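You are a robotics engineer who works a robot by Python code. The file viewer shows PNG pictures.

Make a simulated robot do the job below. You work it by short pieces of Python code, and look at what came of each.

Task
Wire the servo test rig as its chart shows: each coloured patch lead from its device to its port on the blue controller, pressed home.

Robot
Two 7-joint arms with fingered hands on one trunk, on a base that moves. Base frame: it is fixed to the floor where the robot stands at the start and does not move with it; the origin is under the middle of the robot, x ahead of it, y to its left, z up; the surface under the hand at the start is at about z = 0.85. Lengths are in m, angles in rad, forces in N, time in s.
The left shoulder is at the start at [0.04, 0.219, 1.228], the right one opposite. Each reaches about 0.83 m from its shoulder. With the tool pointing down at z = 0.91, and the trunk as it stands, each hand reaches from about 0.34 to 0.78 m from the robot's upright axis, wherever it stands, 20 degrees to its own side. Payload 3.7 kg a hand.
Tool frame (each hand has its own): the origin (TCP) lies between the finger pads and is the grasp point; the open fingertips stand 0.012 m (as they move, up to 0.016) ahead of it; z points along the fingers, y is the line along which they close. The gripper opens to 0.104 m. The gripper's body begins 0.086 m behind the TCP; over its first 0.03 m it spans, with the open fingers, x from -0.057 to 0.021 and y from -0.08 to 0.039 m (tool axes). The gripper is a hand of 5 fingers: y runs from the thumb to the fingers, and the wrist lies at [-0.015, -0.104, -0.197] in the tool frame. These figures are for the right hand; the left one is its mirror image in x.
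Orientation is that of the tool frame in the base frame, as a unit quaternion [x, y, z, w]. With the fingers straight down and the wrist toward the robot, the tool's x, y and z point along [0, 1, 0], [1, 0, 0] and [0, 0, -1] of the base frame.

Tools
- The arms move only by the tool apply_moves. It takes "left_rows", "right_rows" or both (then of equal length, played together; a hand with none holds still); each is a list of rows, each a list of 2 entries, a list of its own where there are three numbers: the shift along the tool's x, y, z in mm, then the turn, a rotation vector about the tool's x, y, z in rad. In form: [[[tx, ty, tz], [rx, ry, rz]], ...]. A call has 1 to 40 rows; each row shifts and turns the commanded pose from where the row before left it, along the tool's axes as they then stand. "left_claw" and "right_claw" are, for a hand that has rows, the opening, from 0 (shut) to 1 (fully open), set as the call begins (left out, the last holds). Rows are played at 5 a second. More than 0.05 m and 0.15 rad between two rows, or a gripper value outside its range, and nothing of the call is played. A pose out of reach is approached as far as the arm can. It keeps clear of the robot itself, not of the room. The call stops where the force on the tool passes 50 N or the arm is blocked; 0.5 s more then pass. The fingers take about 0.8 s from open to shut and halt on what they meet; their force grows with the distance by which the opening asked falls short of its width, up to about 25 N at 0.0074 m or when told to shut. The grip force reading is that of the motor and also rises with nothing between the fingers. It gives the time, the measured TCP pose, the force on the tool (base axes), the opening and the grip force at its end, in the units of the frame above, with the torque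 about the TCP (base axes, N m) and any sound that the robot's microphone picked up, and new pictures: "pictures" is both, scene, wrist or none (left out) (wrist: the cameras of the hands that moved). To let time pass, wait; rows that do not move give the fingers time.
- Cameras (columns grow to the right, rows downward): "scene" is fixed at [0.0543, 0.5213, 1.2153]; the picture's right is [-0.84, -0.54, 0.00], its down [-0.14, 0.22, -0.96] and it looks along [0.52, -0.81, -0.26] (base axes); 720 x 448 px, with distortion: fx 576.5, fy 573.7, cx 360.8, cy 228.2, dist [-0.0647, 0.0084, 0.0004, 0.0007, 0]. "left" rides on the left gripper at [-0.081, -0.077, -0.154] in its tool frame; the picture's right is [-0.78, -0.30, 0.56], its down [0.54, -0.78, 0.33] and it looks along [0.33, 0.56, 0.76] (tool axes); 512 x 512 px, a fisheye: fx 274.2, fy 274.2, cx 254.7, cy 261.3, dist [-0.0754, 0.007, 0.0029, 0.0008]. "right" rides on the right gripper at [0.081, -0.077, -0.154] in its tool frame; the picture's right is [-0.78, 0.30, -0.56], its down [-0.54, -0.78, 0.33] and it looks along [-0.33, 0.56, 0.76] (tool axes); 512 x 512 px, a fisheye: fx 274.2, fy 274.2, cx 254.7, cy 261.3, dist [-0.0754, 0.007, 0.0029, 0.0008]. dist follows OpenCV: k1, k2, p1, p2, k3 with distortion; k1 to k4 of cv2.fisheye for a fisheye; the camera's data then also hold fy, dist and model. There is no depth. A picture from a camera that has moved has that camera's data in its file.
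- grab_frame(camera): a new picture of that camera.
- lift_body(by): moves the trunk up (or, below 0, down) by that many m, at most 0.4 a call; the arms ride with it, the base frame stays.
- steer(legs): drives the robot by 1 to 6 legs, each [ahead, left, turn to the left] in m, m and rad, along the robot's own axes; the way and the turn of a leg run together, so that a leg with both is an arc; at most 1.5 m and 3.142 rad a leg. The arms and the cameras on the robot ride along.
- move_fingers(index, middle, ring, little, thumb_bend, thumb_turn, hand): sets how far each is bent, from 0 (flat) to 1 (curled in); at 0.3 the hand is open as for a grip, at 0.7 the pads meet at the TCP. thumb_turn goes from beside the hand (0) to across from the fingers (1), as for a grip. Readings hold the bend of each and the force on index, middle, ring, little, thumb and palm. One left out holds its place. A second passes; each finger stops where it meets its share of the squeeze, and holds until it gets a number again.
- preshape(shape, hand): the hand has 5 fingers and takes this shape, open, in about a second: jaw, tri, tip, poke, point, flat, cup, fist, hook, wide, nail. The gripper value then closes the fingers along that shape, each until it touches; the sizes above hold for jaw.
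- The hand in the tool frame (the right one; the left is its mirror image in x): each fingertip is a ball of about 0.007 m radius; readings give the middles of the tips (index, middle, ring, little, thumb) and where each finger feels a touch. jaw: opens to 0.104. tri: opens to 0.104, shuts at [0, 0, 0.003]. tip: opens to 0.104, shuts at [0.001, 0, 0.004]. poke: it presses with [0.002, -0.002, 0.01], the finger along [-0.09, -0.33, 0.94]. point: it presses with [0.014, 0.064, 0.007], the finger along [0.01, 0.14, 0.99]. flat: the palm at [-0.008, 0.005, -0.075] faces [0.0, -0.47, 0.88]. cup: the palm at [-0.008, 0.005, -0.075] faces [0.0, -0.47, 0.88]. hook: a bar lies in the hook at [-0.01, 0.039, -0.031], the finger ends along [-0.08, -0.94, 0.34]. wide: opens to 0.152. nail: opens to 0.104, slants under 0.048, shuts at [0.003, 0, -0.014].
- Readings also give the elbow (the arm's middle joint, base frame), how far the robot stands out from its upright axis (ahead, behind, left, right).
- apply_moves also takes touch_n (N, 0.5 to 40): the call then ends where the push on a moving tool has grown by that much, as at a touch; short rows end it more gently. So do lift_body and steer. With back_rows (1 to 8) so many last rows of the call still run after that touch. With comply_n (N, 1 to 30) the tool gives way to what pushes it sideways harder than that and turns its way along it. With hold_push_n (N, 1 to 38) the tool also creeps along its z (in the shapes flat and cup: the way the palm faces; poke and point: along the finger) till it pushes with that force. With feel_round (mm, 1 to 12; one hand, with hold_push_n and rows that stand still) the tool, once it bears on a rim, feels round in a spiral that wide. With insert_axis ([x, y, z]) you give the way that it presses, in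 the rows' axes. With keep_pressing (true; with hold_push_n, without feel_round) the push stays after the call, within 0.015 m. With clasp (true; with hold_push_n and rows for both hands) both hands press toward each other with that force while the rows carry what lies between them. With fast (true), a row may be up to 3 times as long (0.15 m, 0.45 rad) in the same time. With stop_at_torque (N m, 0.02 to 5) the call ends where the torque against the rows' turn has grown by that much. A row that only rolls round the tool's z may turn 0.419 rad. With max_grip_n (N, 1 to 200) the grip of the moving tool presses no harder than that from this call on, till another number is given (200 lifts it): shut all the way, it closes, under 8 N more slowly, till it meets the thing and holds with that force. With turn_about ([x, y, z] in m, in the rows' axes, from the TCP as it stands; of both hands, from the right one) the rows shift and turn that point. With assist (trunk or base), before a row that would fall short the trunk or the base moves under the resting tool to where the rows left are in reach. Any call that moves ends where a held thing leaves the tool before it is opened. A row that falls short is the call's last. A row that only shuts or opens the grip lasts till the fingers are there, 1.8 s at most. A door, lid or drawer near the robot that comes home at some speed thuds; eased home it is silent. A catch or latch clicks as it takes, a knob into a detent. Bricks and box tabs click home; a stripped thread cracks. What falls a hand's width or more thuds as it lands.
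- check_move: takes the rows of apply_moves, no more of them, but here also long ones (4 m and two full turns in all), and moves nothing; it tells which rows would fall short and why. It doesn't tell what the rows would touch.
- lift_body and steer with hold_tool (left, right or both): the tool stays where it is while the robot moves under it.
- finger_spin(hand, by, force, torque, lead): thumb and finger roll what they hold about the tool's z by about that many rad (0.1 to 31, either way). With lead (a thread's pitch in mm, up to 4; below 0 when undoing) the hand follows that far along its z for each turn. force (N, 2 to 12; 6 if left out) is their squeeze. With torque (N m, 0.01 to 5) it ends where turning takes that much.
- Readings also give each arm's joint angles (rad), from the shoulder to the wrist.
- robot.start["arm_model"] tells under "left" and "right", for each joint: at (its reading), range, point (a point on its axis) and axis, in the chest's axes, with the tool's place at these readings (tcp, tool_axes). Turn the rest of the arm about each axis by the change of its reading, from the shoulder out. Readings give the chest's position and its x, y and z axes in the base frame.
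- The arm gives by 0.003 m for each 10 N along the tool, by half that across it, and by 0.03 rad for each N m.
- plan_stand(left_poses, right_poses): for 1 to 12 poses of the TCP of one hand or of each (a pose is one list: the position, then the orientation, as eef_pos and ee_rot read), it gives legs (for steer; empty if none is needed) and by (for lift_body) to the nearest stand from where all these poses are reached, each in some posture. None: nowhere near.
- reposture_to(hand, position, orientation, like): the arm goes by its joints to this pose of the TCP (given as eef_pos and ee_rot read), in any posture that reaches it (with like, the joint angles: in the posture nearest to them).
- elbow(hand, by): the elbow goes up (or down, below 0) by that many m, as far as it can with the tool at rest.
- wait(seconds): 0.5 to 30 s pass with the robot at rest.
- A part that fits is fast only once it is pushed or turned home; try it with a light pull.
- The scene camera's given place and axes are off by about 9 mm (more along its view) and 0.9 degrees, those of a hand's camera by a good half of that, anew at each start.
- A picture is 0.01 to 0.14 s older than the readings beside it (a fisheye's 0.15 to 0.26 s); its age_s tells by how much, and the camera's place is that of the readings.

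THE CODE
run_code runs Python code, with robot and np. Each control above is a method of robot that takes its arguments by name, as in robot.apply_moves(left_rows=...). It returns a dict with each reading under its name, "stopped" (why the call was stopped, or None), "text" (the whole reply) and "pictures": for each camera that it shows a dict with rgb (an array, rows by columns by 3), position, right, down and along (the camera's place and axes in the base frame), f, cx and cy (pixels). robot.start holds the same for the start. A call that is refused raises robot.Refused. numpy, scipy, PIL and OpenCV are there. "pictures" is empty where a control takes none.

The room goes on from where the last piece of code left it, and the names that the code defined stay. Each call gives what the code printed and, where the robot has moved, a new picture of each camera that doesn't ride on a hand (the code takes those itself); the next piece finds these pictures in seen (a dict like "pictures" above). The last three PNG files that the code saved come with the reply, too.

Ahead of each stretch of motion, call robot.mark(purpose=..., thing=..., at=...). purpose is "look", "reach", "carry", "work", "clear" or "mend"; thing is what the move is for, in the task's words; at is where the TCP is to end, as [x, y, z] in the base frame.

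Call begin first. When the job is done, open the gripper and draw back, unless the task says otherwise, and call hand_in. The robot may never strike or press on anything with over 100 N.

Request:
begin()

```text
The code runs in /workdir/runs/start0.
time: 0.0
left_eef_pos: [0.4223, -0.0591, 1.1716]
left_ee_rot: [0.707, 0.707, 0.0, -0.001]
left_contact_force: [-0.2, -0.9, 0.2]
left_torque: [0.01, 0.06, 0.0]
left_opening: 0.1036
left_gripper_force: 0.0
left_shape: jaw
left_bend: [0.3, 0.3, 0.3, 0.3, 0.3, 0.97]
left_finger forces: [0.0, 0.0, 0.1, 0.0, 0.0, 0.0]
left_fingertips: [[-0.0058, 0.0579, 0.0028], [0.0115, 0.0588, 0.0048], [0.0279, 0.0596, 0.0], [0.0427, 0.0567, -0.0194], [0.0006, -0.0588, 0.0023]]
left_joint angles: [1.754, 0.12, -1.281, 1.82, 1.162, -1.883, 1.567]
left_elbow: [0.3514, 0.2408, 1.2952]
right_eef_pos: [0.286, -0.4009, 1.1544]
right_ee_rot: [0.707, 0.707, 0.0, -0.001]
right_contact_force: [-0.1, 0.3, -0.1]
right_torque: [-0.02, -0.01, 0.01]
right_opening: 0.1036
right_gripper_force: 0.1
right_shape: jaw
right_bend: [0.3, 0.3, 0.3, 0.3, 0.3, 0.97]
right_finger forces: [0.0, 0.0, 0.0, 0.0, 0.1, 0.0]
right_fingertips: [[0.0054, 0.058, 0.0024], [-0.011, 0.059, 0.0033], [-0.0283, 0.0589, -0.0007], [-0.0428, 0.0568, -0.0184], [0.0009, -0.0587, 0.0021]]
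right_joint angles: [0.744, 2.435, -0.672, 2.36, 2.061, -0.698, 0.199]
right_elbow: [-0.1065, -0.4338, 1.4106]
trunk travel left (down, up): [-0.465, 0.006]
robot x, y, heading: [0.001, 0.0026, -0.003]
stands out: [0.499, 0.294, 0.299, 0.512]
chest position: [0.0008, -0.003, 1.2276]
chest axes: [[1.0, 0.0, -0.0011], [0.0, 1.0, 0.0019], [0.0011, -0.0019, 1.0]]
at 0 s; pictures: scene
```

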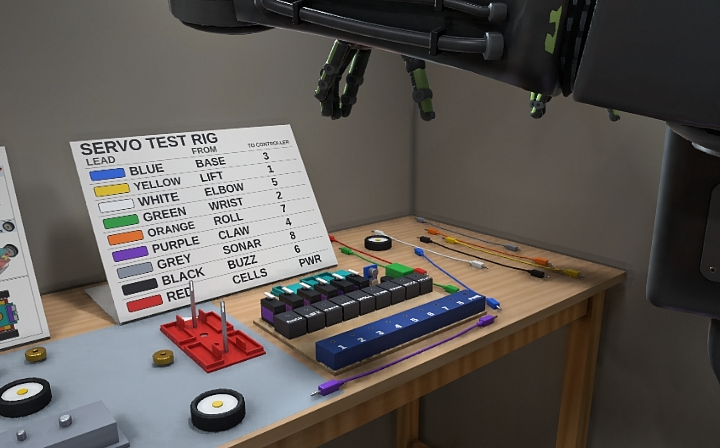

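```python
from PIL import Image
import cv2, json
print(robot.start.keys())
print({k:(v if k!='rgb' else v.shape) for k,v in robot.start['pictures']['scene'].items()})
print(robot.start['arm_model'])
fr={}
for c in ['scene','left','right']:
    r=robot.grab_frame(camera=c)
    fr[c]=r['pictures'][c]
    print(c,{k:(v if k!='rgb' else v.shape) for k,v in fr[c].items()})
Image.fromarray(fr['scene']['rgb']).crop((230,190,660,410)).resize((1720,880),Image.LANCZOS).save('s.png')
Image.fromarray(fr['left']['rgb']).resize((1024,1024),Image.LANCZOS).save('l.png')
Image.fromarray(fr['right']['rgb']).resize((1024,1024),Image.LANCZOS).save('r.png')
```

```text
dict_keys(['stopped', 'text', 'time', 'left_eef_pos', 'left_ee_rot', 'left_contact_force', 'left_torque', 'left_opening', 'left_gripper_force', 'left_shape', 'left_bend', 'left_finger forces', 'left_fingertips', 'left_joint angles', 'left_elbow', 'right_eef_pos', 'right_ee_rot', 'right_contact_force', 'right_torque', 'right_opening', 'right_gripper_force', 'right_shape', 'right_bend', 'right_finger forces', 'right_fingertips', 'right_joint angles', 'right_elbow', 'trunk travel left (down, up)', 'robot x, y, heading', 'stands out', 'chest position', 'chest axes', 'pictures', 'arm_model'])
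{'position': array([0.0543, 0.5213, 1.2153]), 'right': array([-0.8399, -0.5427,  0.    ]), 'down': array([-0.1433,  0.2217, -0.9645]), 'along': array([ 0.5234, -0.8102, -0.264 ]), 'f': 576.5, 'cx': 360.8, 'cy': 228.2, 'fy': 573.7, 'dist': array([-0.0647,  0.0084,  0.0004,  0.0007,  0.    ]), 'model': 'radial', 'age_s': 0.028, 'rgb': (448, 720, 3)}
{'left': {'at': [1.75423, 0.12113, -1.28037, 1.81968, 1.16256, -1.88304, 1.56748], 'range': [[-1.15192, 2.96706], [-0.40143, 2.56563], [-2.56563, 2.56563], [0.03491, 2.51327], [-2.86234, 2.86234], [-2.00713, 2.00713], [-3.00197, 3.00197]], 'point': [[0.0387, 0.1529, 0.0003], [0.0387, 0.2214, 0.0002], [0.1316, 0.2329, 0.0175], [0.3495, 0.2408, 0.064], [0.3517, 0.1494, 0.0925], [0.3157, -0.04, 0.1423], [0.3488, -0.0401, 0.0984]], 'axis': [[0.0, -1.0, 0.0019], [-0.1834, 0.0018, 0.983], [-0.9758, -0.1212, -0.1819], [0.2097, -0.2859, -0.935], [0.1811, 0.9511, -0.2502], [-0.7987, -0.0063, -0.6017], [-0.6018, 0.0018, 0.7987]], 'slides': [False, False, False, False, False, False, False], 'tcp': [0.4201, -0.0555, -0.0549], 'tool_axes': [[-0.0013, 1.0, -0.0032], [1.0, 0.0013, -0.0001], [-0.0001, -0.0032, -1.0]]}, 'right': {'at': [0.74351, 2.43526, -0.67125, 2.35899, 2.06123, -0.69796, 0.19844], 'range': [[-1.15192, 2.96706], [-0.40143, 2.56563], [-2.56563, 2.56563], [0.03491, 2.51327], [-2.86234, 2.86234], [-2.00713, 2.00713], [-3.00197, 3.00197]], 'point': [[0.0387, -0.1483, 0.0009], [0.0387, -0.2169, 0.001], [-0.0103, -0.2785, 0.0544], [-0.1078, -0.4318, 0.1836], [-0.0127, -0.4359, 0.1731], [0.1794, -0.4108, 0.1269], [0.2125, -0.4109, 0.083]], 'axis': [[0.0, -1.0, 0.0019], [-0.7354, -0.0013, -0.6776], [-0.5155, -0.648, 0.5607], [0.113, 0.5972, 0.7941], [0.9645, 0.126, -0.2321], [0.1573, -0.98, 0.1216], [0.6027, -0.0022, -0.798]], 'slides':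 [False, False, False, False, False, False, False], 'tcp': [0.284, -0.3963, -0.0703], 'tool_axes': [[0.0, 1.0, -0.0028], [1.0, 0.0, 0.0011], [0.0011, -0.0028, -1.0]]}}
scene {'position': array([0.0543, 0.5213, 1.2153]), 'right': array([-0.8399, -0.5427,  0.    ]), 'down': array([-0.1433,  0.2217, -0.9645]), 'along': array([ 0.5234, -0.8102, -0.264 ]), 'f': 576.5, 'cx': 360.8, 'cy': 228.2, 'fy': 573.7, 'dist': array([-0.0647,  0.0084,  0.0004,  0.0007,  0.    ]), 'model': 'radial', 'age_s': 0.028, 'rgb': (448, 720, 3)}
left {'position': array([ 0.3465, -0.1414,  1.3256]), 'right': array([-0.2971, -0.7762, -0.5561]), 'down': array([-0.7774,  0.5348, -0.3312]), 'along': array([ 0.5544,  0.3338, -0.7624]), 'f': 274.2, 'cx': 254.7, 'cy': 261.3, 'fy': 274.2, 'dist': array([-0.0754,  0.007 ,  0.0029,  0.0008]), 'model': 'fisheye', 'age_s': 0.203, 'rgb': (512, 512, 3)}
right {'position': array([ 0.2086, -0.3197,  1.3096]), 'right': array([ 0.2965, -0.7767,  0.5557]), 'down': array([-0.7774, -0.5343, -0.332 ]), 'along': array([ 0.5548, -0.3336, -0.7622]), 'f': 274.2, 'cx': 254.7, 'cy': 261.3, 'fy': 274.2, 'dist': array([-0.0754,  0.007 ,  0.0029,  0.0008]), 'model': 'fisheye', 'age_s': 0.211, 'rgb': (512, 512, 3)}
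at 0 s; pictures: s.png, l.png, r.png
```

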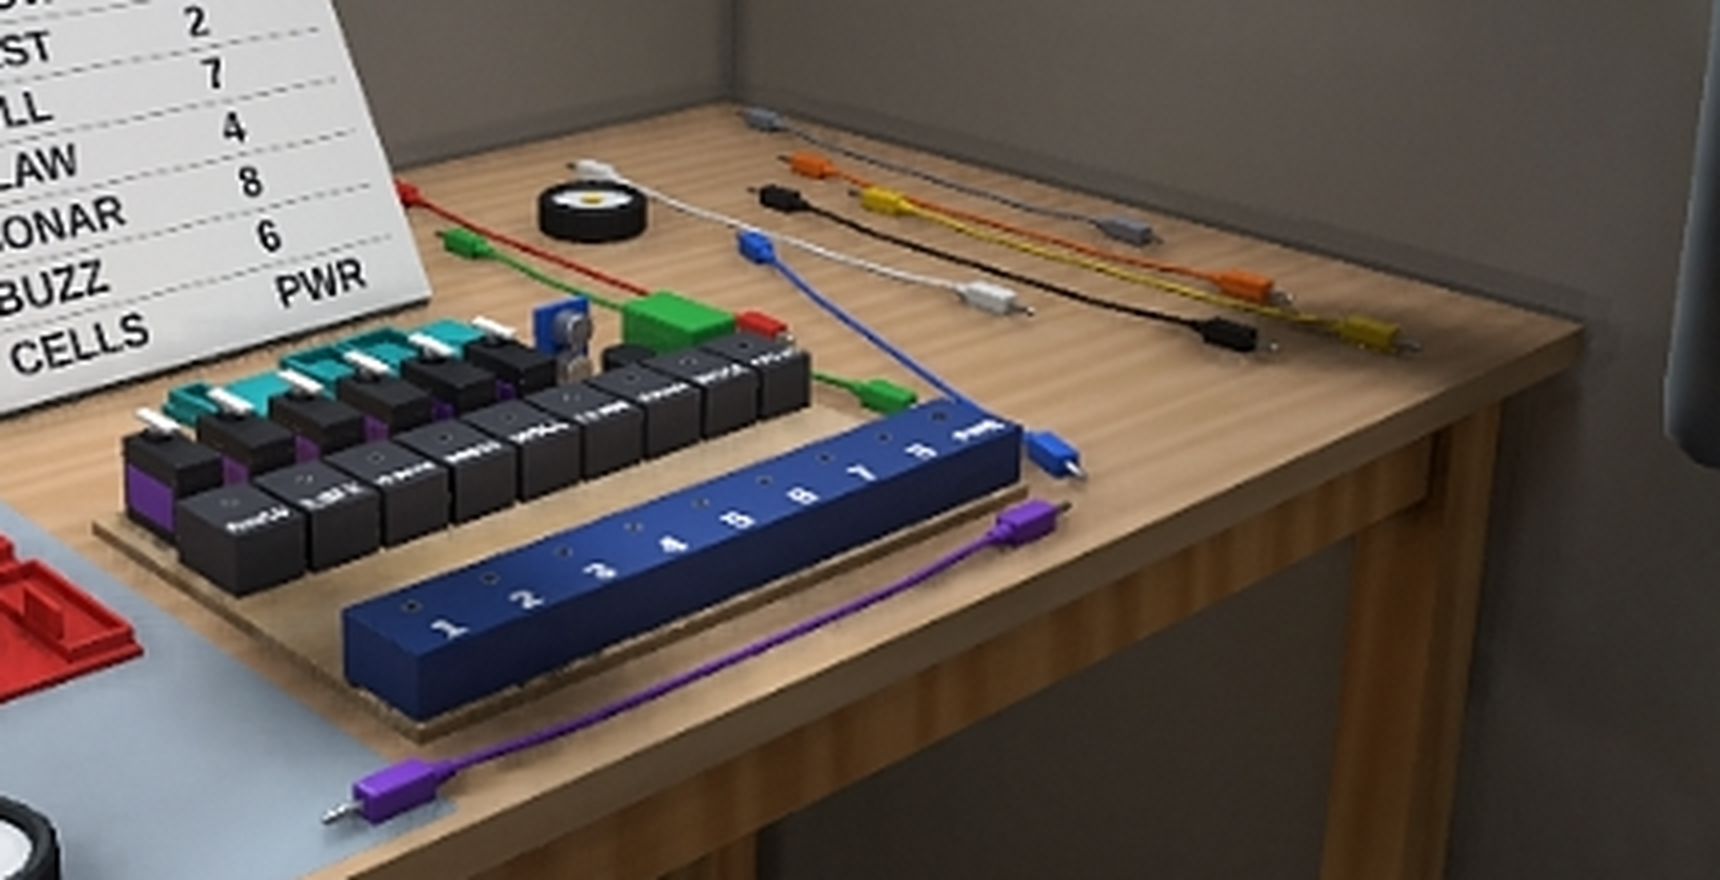

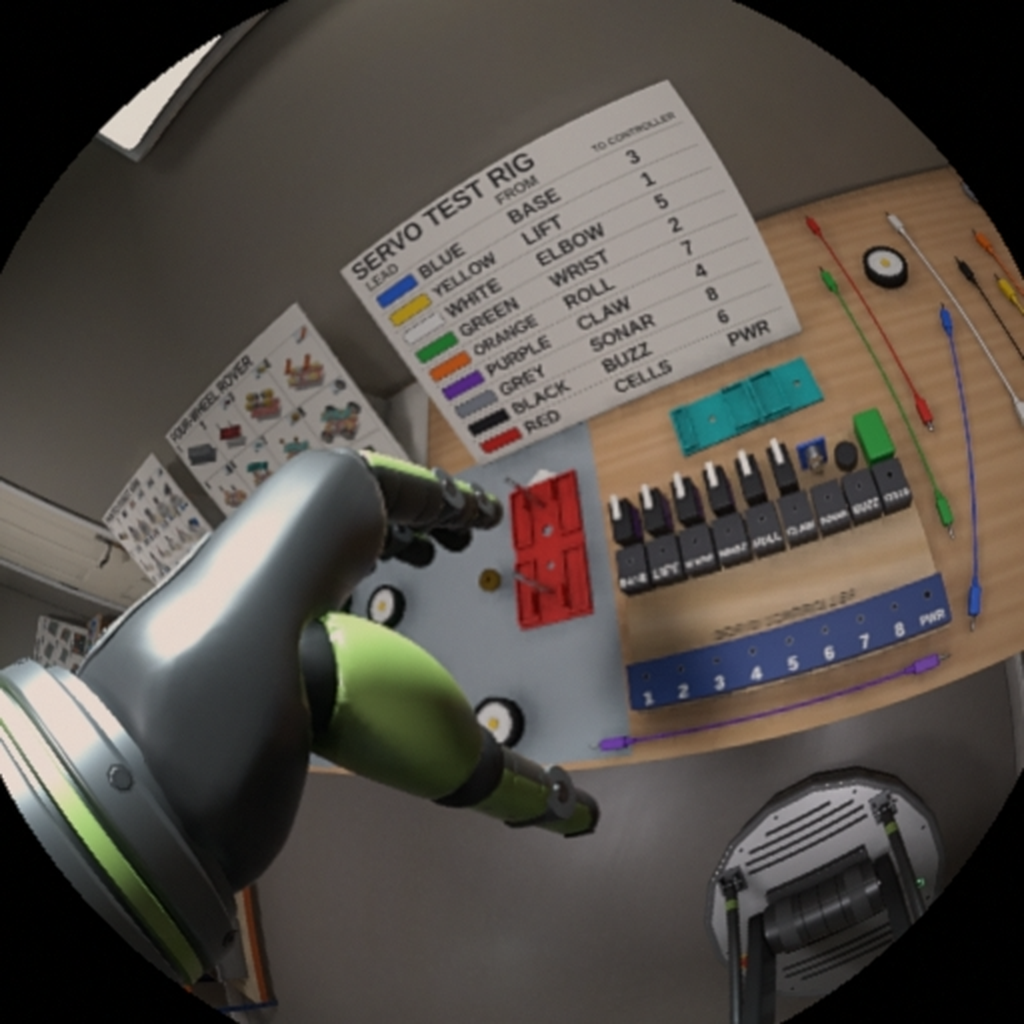

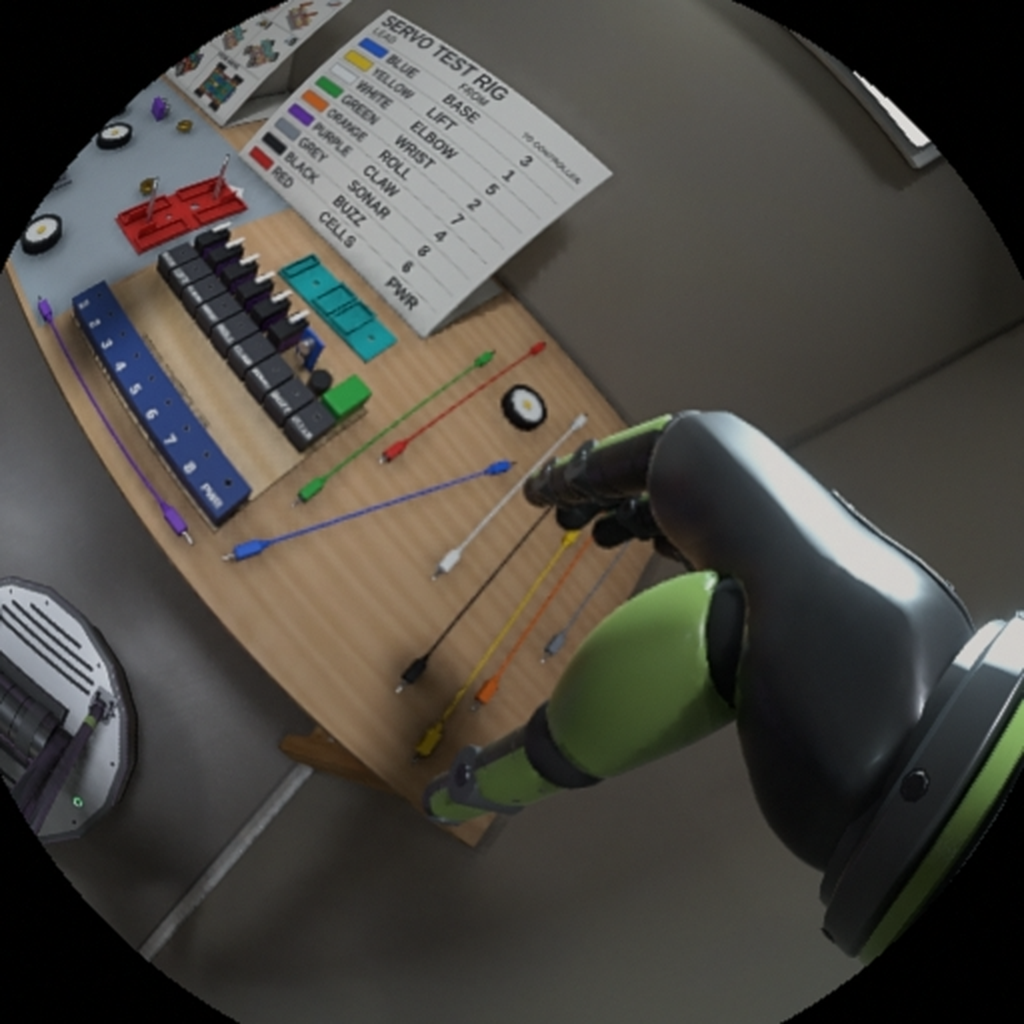

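```python
import time
from scipy.spatial.transform import Rotation as Rot
from scipy.optimize import least_squares
from PIL import ImageDraw
def camR(c): return np.stack([c['right'],c['down'],c['along']],1)
def proj(c,P):
    P=np.asarray(P,float); sh=P.shape[:-1]; P=P.reshape(-1,3)
    X=(P-c['position'])@camR(c)
    d=c['dist']
    if c['model']=='fisheye':
        r=np.hypot(X[:,0],X[:,1]); th=np.arctan2(r,X[:,2])
        td=th*(1+d[0]*th**2+d[1]*th**4+d[2]*th**6+d[3]*th**8)
        s=td/np.maximum(r,1e-12)
        u=c['f']*X[:,0]*s+c['cx']; v=c['fy']*X[:,1]*s+c['cy']
    else:
        x=X[:,0]/X[:,2]; y=X[:,1]/X[:,2]; r2=x*x+y*y
        k=1+d[0]*r2+d[1]*r2**2+d[4]*r2**3
        u=c['f']*(x*k+2*d[2]*x*y+d[3]*(r2+2*x*x))+c['cx']
        v=c['fy']*(y*k+d[2]*(r2+2*y*y)+2*d[3]*x*y)+c['cy']
    return np.stack([u,v],-1).reshape(sh+(2,))
def ray(c,uv):
    uv=np.asarray(uv,float); x=(uv[0]-c['cx'])/c['f']; y=(uv[1]-c['cy'])/c['fy']; d=c['dist']
    if c['model']=='fisheye':
        td=np.hypot(x,y); th=td
        for i in range(30):
            f=th*(1+d[0]*th**2+d[1]*th**4+d[2]*th**6+d[3]*th**8)-td
            g=1+3*d[0]*th**2+5*d[1]*th**4+7*d[2]*th**6+9*d[3]*th**8
            th-=f/g
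        v=np.array([x/max(td,1e-12)*np.sin(th),y/max(td,1e-12)*np.sin(th),np.cos(th)])
    else:
        p=cv2.undistortPoints(np.array([[uv]],float),np.array([[c['f'],0,c['cx']],[0,c['fy'],c['cy']],[0,0,1]]),np.array(d))[0,0]
        v=np.array([p[0],p[1],1.]); v/=np.linalg.norm(v)
    w=camR(c)@v
    return w/np.linalg.norm(w)
def onz(c,uv,z):
    r=ray(c,uv); return c['position']+r*(z-c['position'][2])/r[2]
def tri(obs):
    A=np.zeros((3,3)); b=np.zeros(3)
    for c,uv in obs:
        r=ray(c,uv); M=np.eye(3)-np.outer(r,r); A+=M; b+=M@c['position']
    p=np.linalg.solve(A,b)
    return p,[np.round(proj(c,p)-np.array(uv),1) for c,uv in obs]
def avg(cam,n=6):
    fs=[robot.grab_frame(camera=cam)['pictures'][cam] for i in range(n)]
    c=dict(fs[-1]); c['rgb']=np.mean([f['rgb'].astype(np.float32) for f in fs],0)
    return c
def u8(a,gain=1,gam=1): return (np.clip(np.asarray(a,float)*gain/255,0,1)**gam*255).astype(np.uint8)
def ortho(c,z,xr,yr,res=0.0005,grid=0.05,gain=1,gam=1):
    # picture up = +x, picture right = -y
    xs=np.arange(xr[1],xr[0],-res); ys=np.arange(yr[1],yr[0],-res)
    X,Y=np.meshgrid(xs,ys,indexing='ij')
    uv=proj(c,np.stack([X,Y,np.full_like(X,z)],-1)).astype(np.float32)
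    im=cv2.remap(c['rgb'].astype(np.float32),uv[...,0],uv[...,1],cv2.INTER_CUBIC)
    im=Image.fromarray(u8(im,gain,gam)); d=ImageDraw.Draw(im,'RGBA')
    if grid:
        for x in np.arange(np.ceil(xr[0]/grid)*grid,xr[1],grid):
            r=(xr[1]-x)/res; d.line([(0,r),(im.width,r)],fill=(255,255,255,70)); d.text((2,r),'%.3f'%x,fill=(255,255,0,255))
        for y in np.arange(np.ceil(yr[0]/grid)*grid,yr[1],grid):
            r=(yr[1]-y)/res; d.line([(r,0),(r,im.height)],fill=(255,255,255,70)); d.text((r+2,2),'%.3f'%y,fill=(255,255,0,255))
    return im
def crop(c,box,s=6,gain=1,gam=1,step=10):
    x0,y0,x1,y1=box
    xs=x0+(np.arange((x1-x0)*s))/s; ys=y0+(np.arange((y1-y0)*s))/s
    X,Y=np.meshgrid(xs,ys)
    im=cv2.remap(c['rgb'].astype(np.float32),X.astype(np.float32),Y.astype(np.float32),cv2.INTER_CUBIC)
    im=Image.fromarray(u8(im,gain,gam)); d=ImageDraw.Draw(im,'RGBA')
    if step:
        for x in range(int(np.ceil(x0/step)*step),x1,step):
            d.line([((x-x0)*s,0),((x-x0)*s,6)],fill=(255,255,0,255)); d.text(((x-x0)*s+2,6),str(x),fill=(255,255,0,255))
        for y in range(int(np.ceil(y0/step)*step),y1,step):
            d.line([(0,(y-y0)*s),(6,(y-y0)*s)],fill=(255,255,0,255)); d.text((8,(y-y0)*s-4),str(y),fill=(255,255,0,255))
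    return im
t=time.time()
S0=avg('scene',8); L0=avg('left',8); R0=avg('right',8)
print(time.time()-t, np.abs(S0['rgb']-fr['scene']['rgb']).mean(), np.abs(R0['rgb']-fr['right']['rgb']).mean())
print(robot.grab_frame(camera='scene')['text'])
ortho(S0,0.85,(0.2,0.8),(-0.8,0.15),0.0007).save('a.png')
ortho(L0,0.85,(0.2,0.8),(-0.8,0.15),0.0007,gain=1.3).save('b.png')
ortho(R0,0.85,(0.2,0.8),(-0.8,0.15),0.0007,gain=1.3).save('c.png')
```

```text
20.57839345932007 0.6463978 1.4419948
taken
at 0 s; pictures: a.png, b.png, c.png
```

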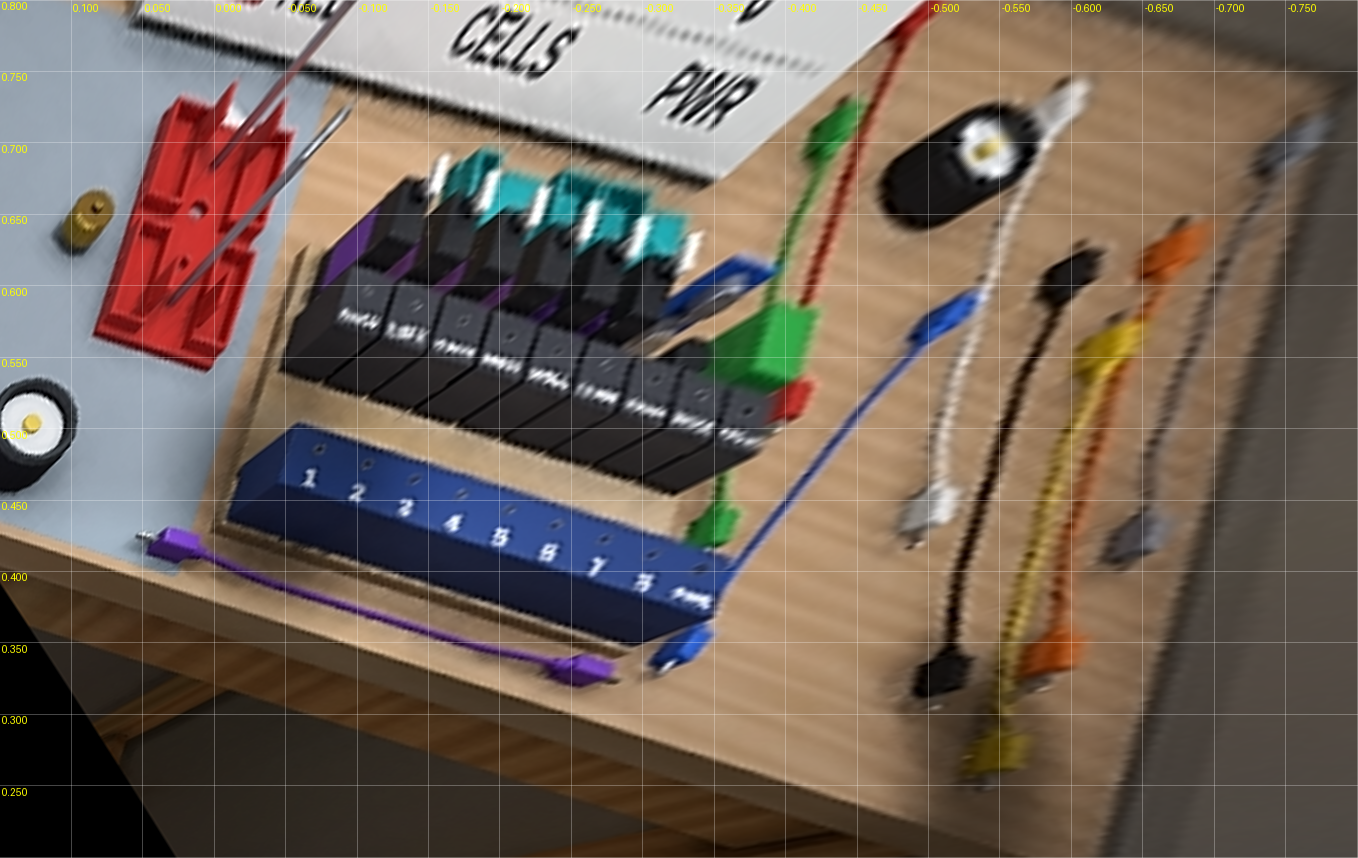

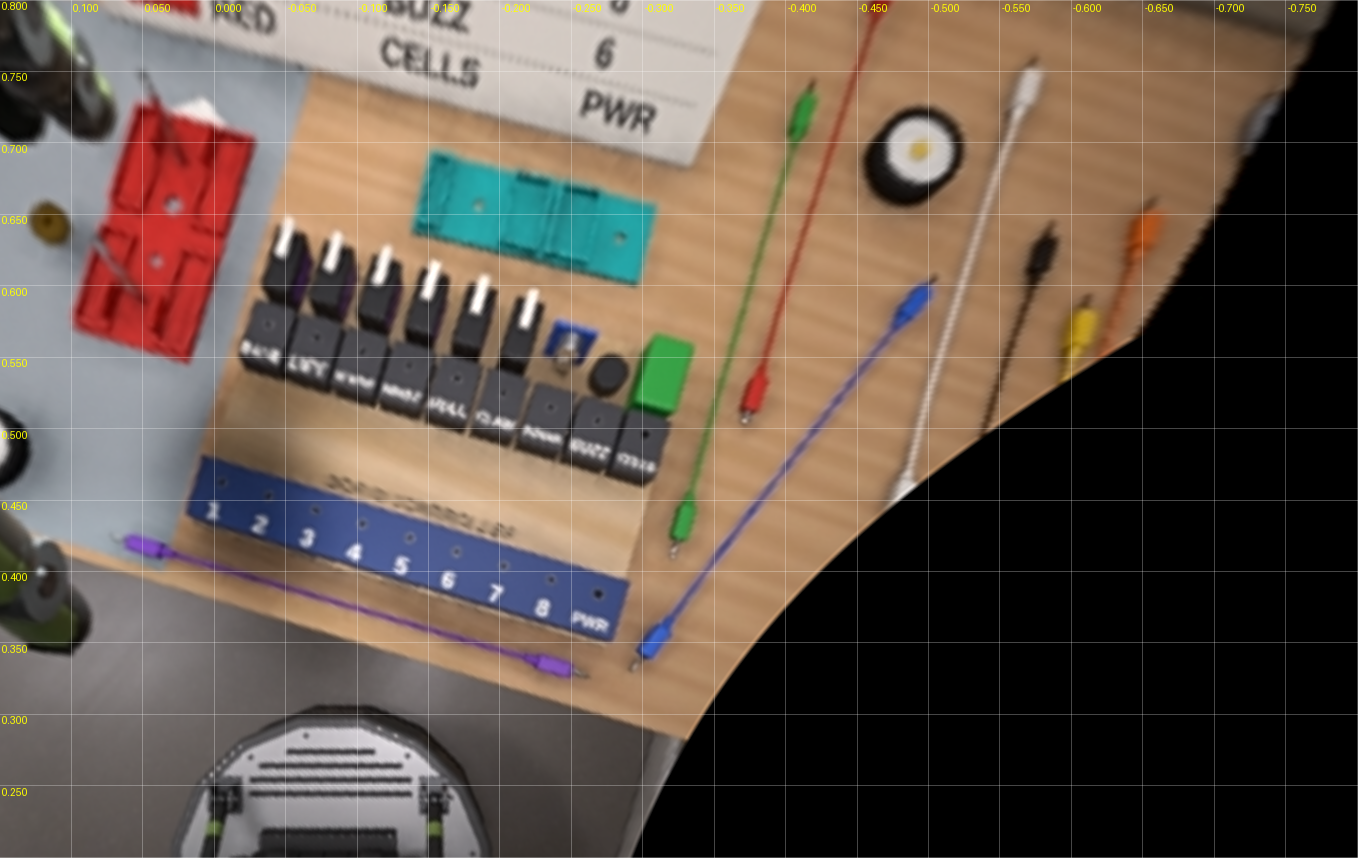

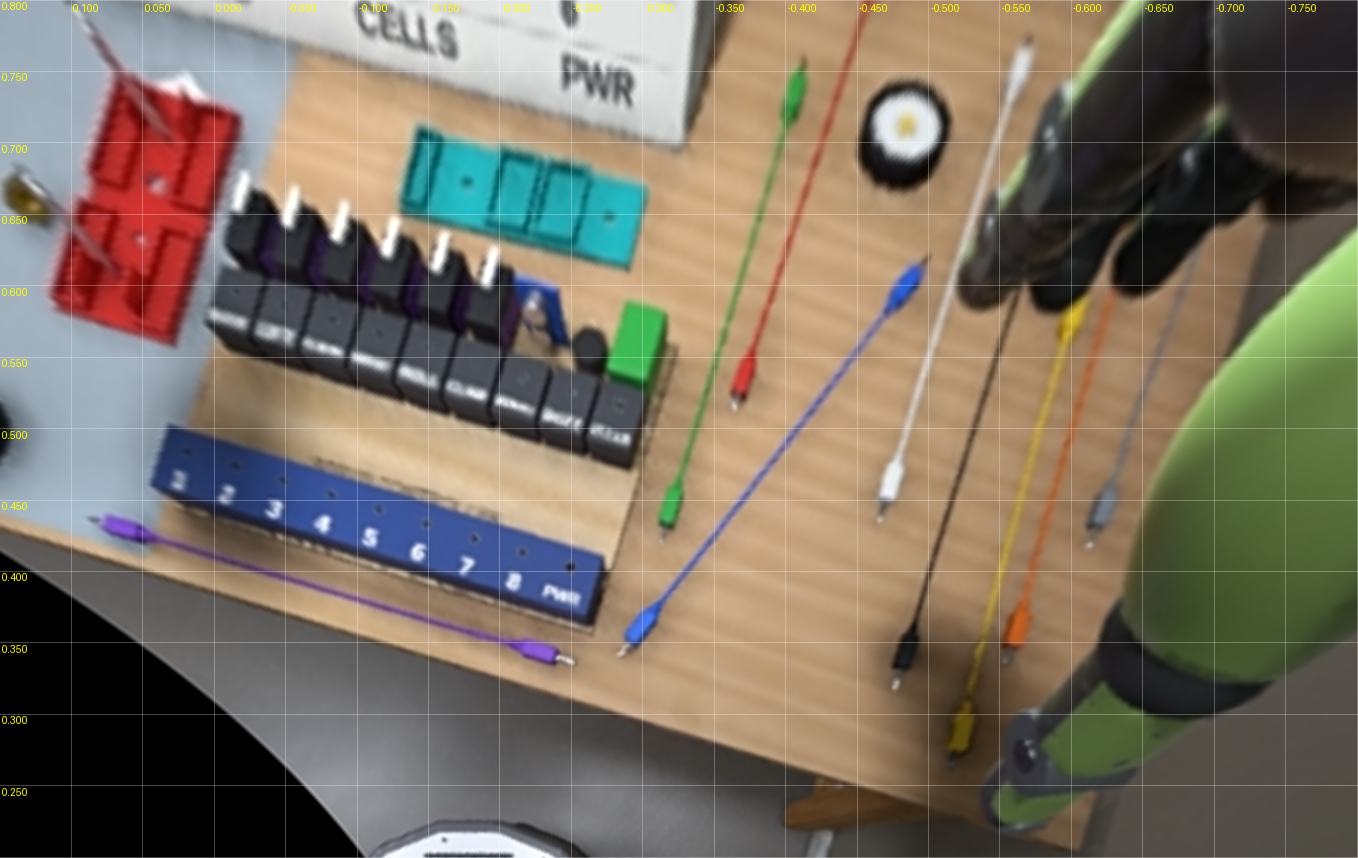

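```python
crop(S0,(245,250,505,405),6).save('a.png')
crop(L0,(290,200,500,385),7,gain=1.4).save('b.png')
crop(R0,(10,105,200,290),7,gain=1.4).save('c.png')
```

```text
at 0 s; pictures: a.png, b.png, c.png
```

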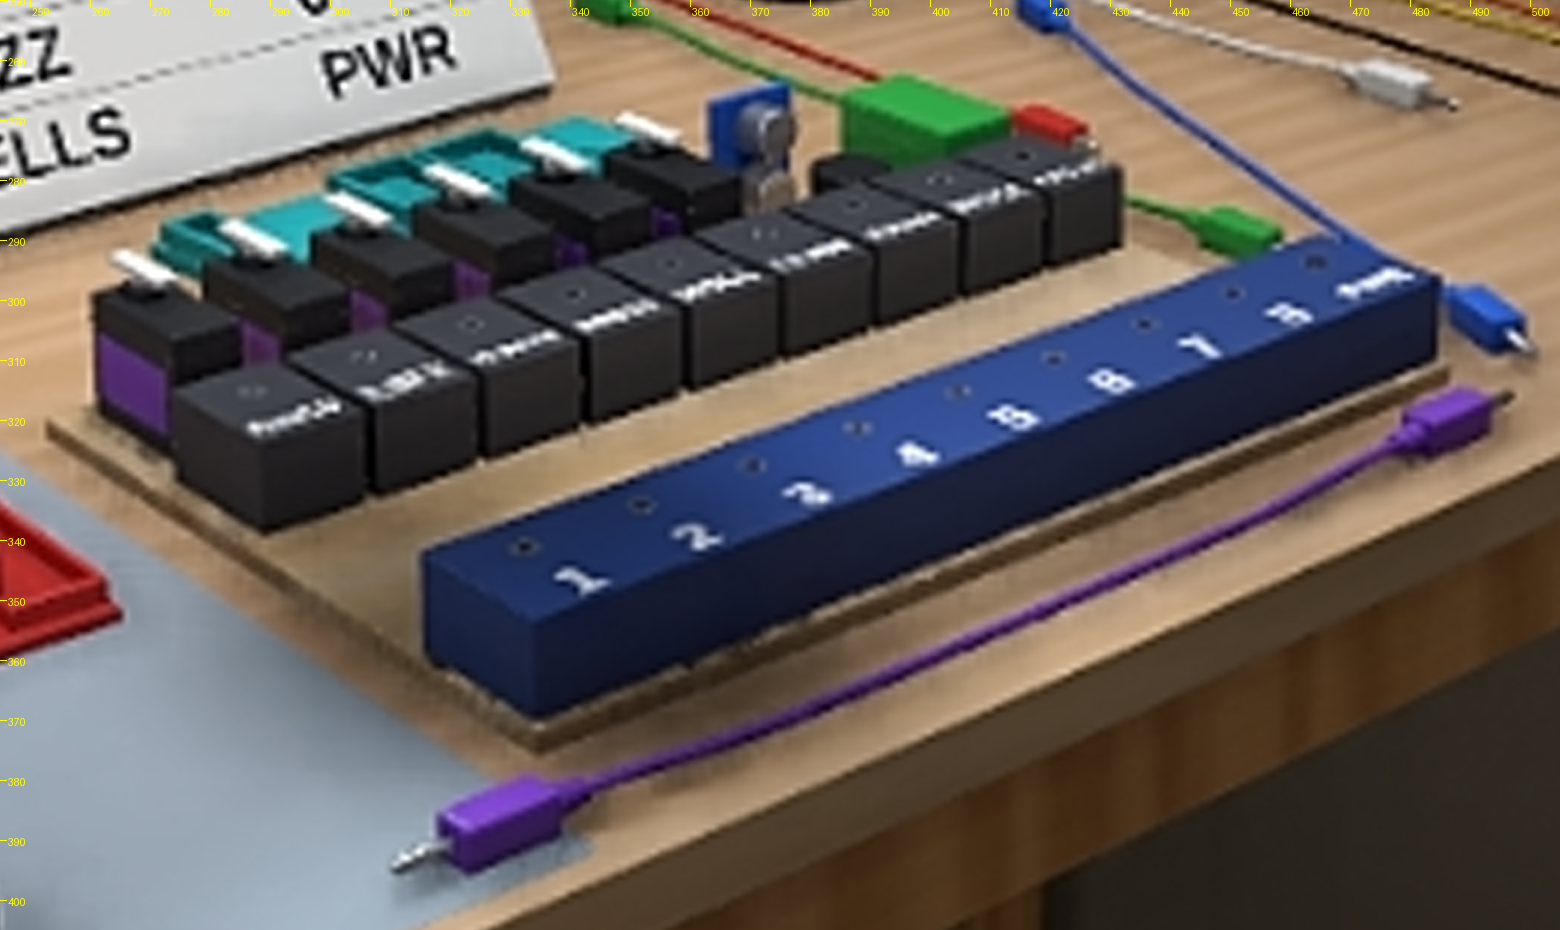

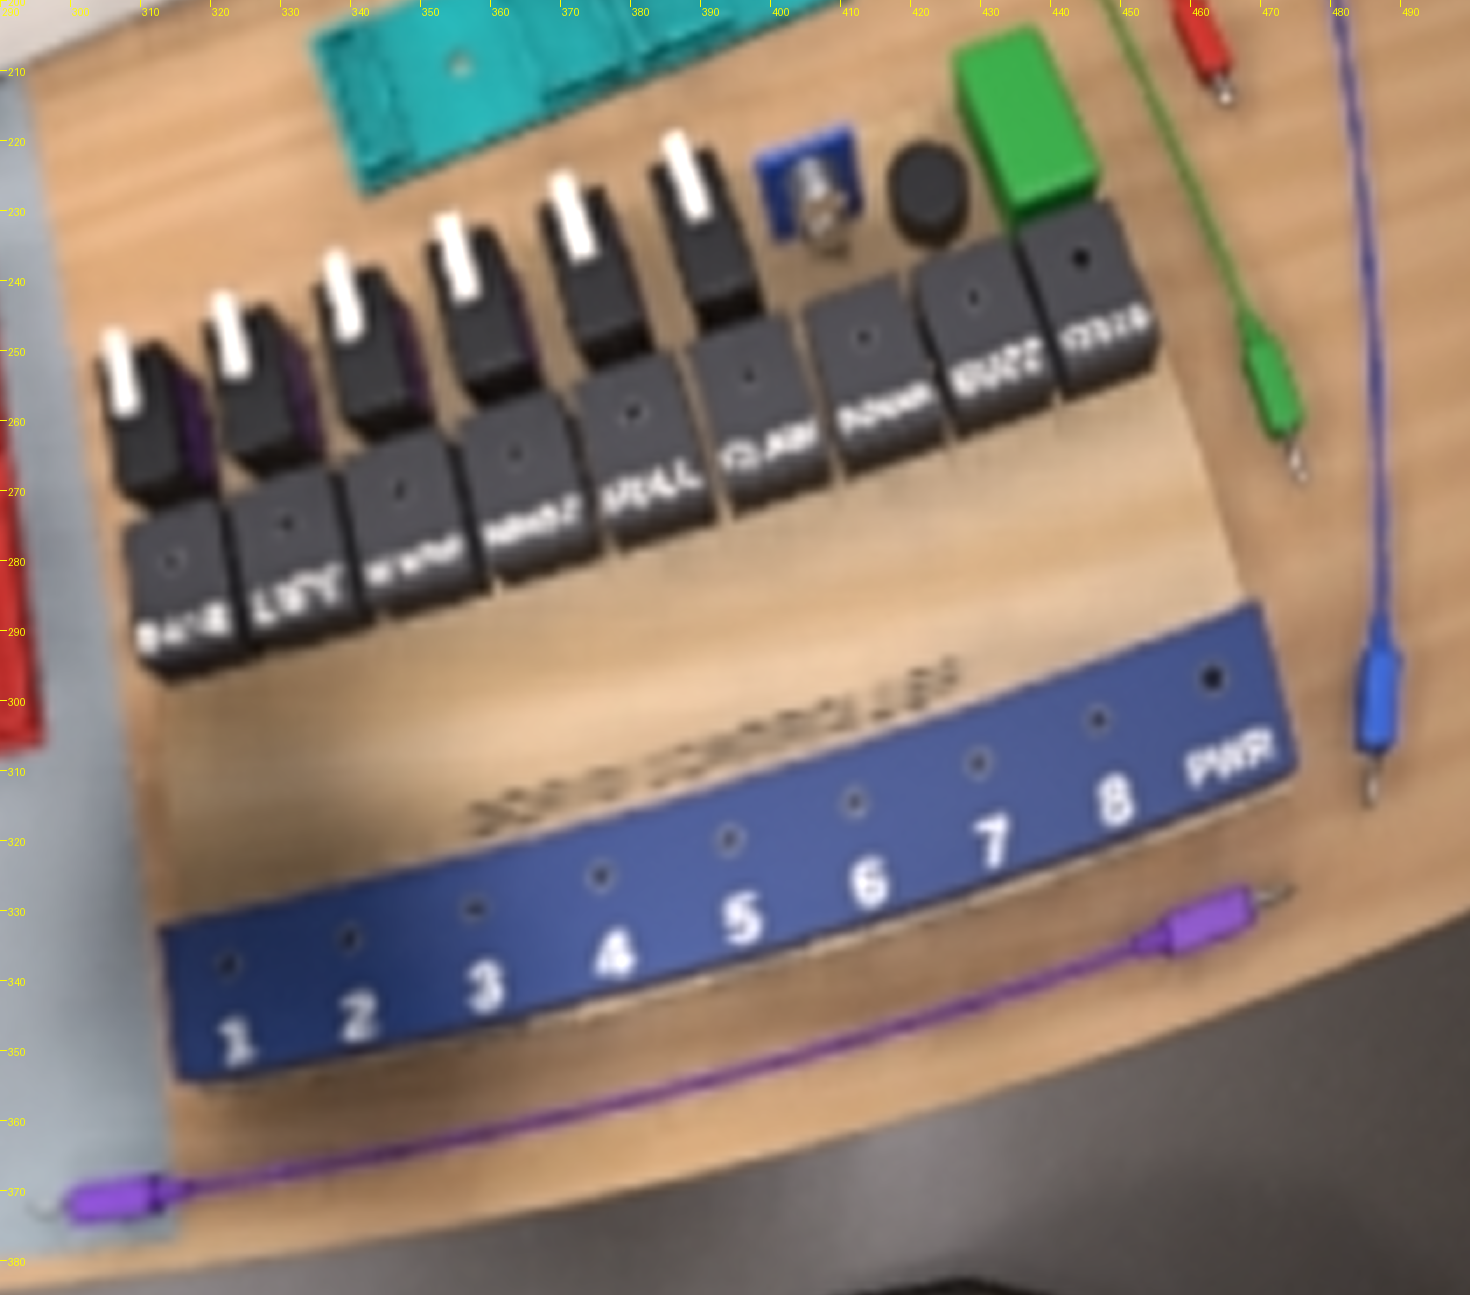

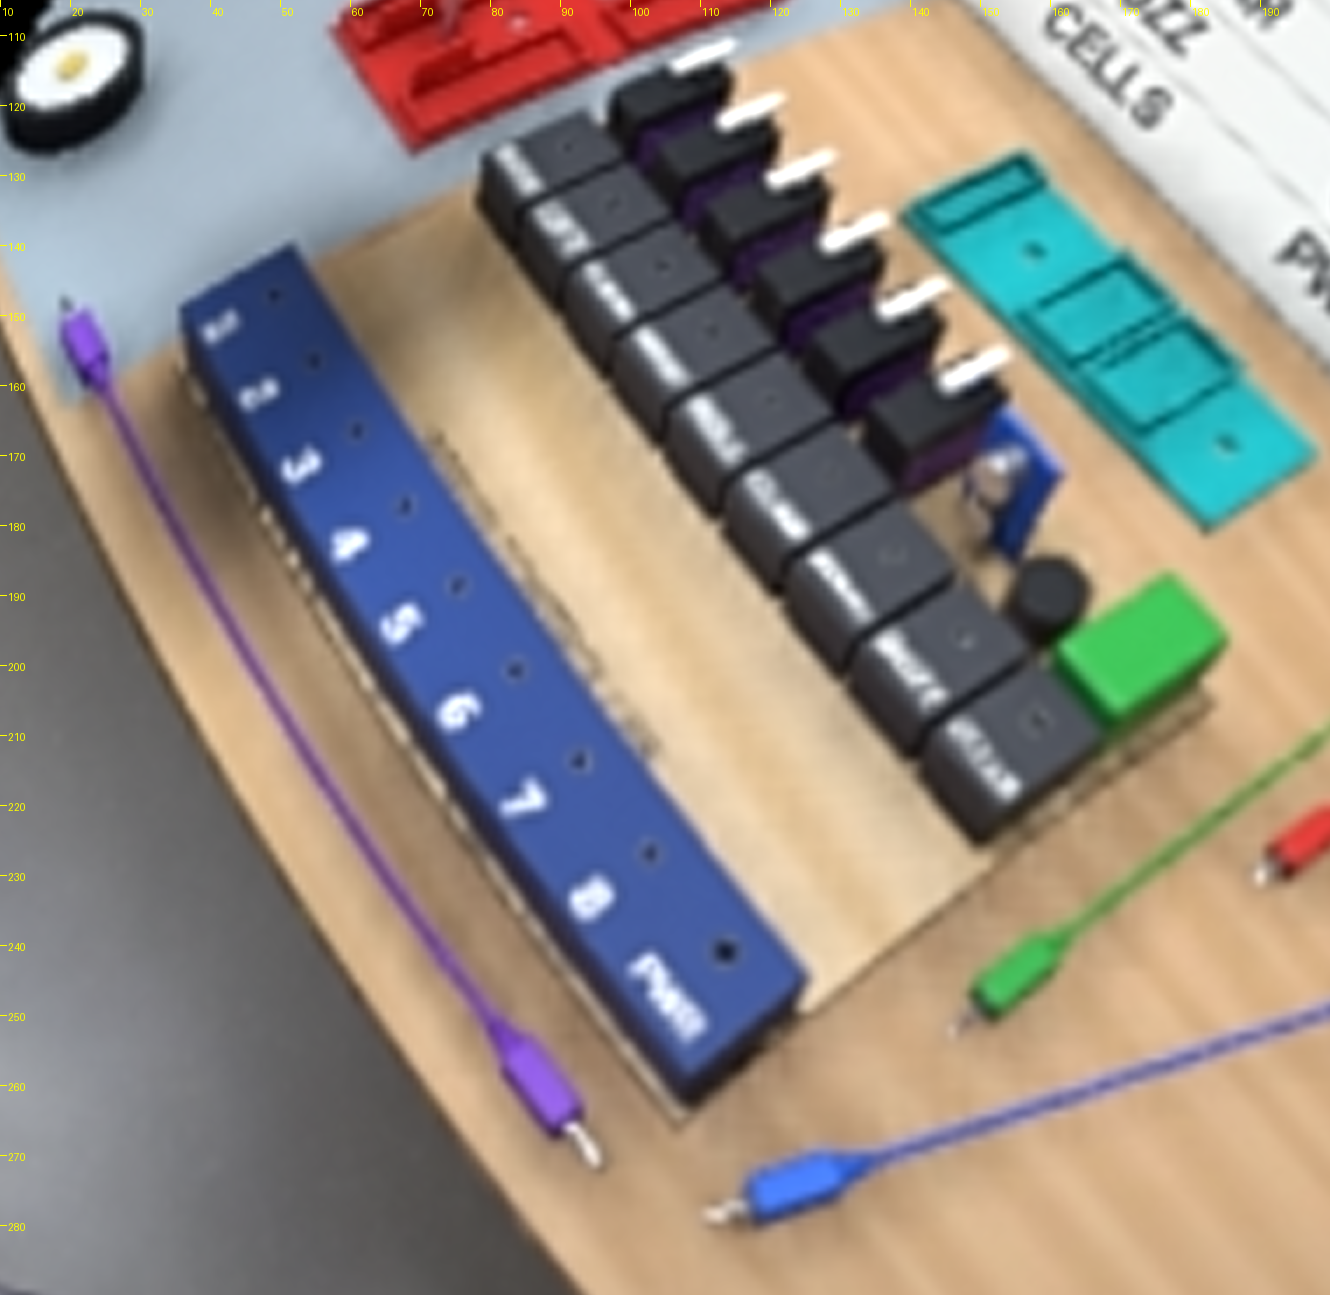

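```python
crop(S0,(320,190,640,350),5).save('a.png')
crop(L0,(300,30,512,230),7,gain=1.4).save('b.png')
crop(R0,(170,150,370,440),5,gain=1.5).save('c.png')
```

```text
at 0 s; pictures: a.png, b.png, c.png
```

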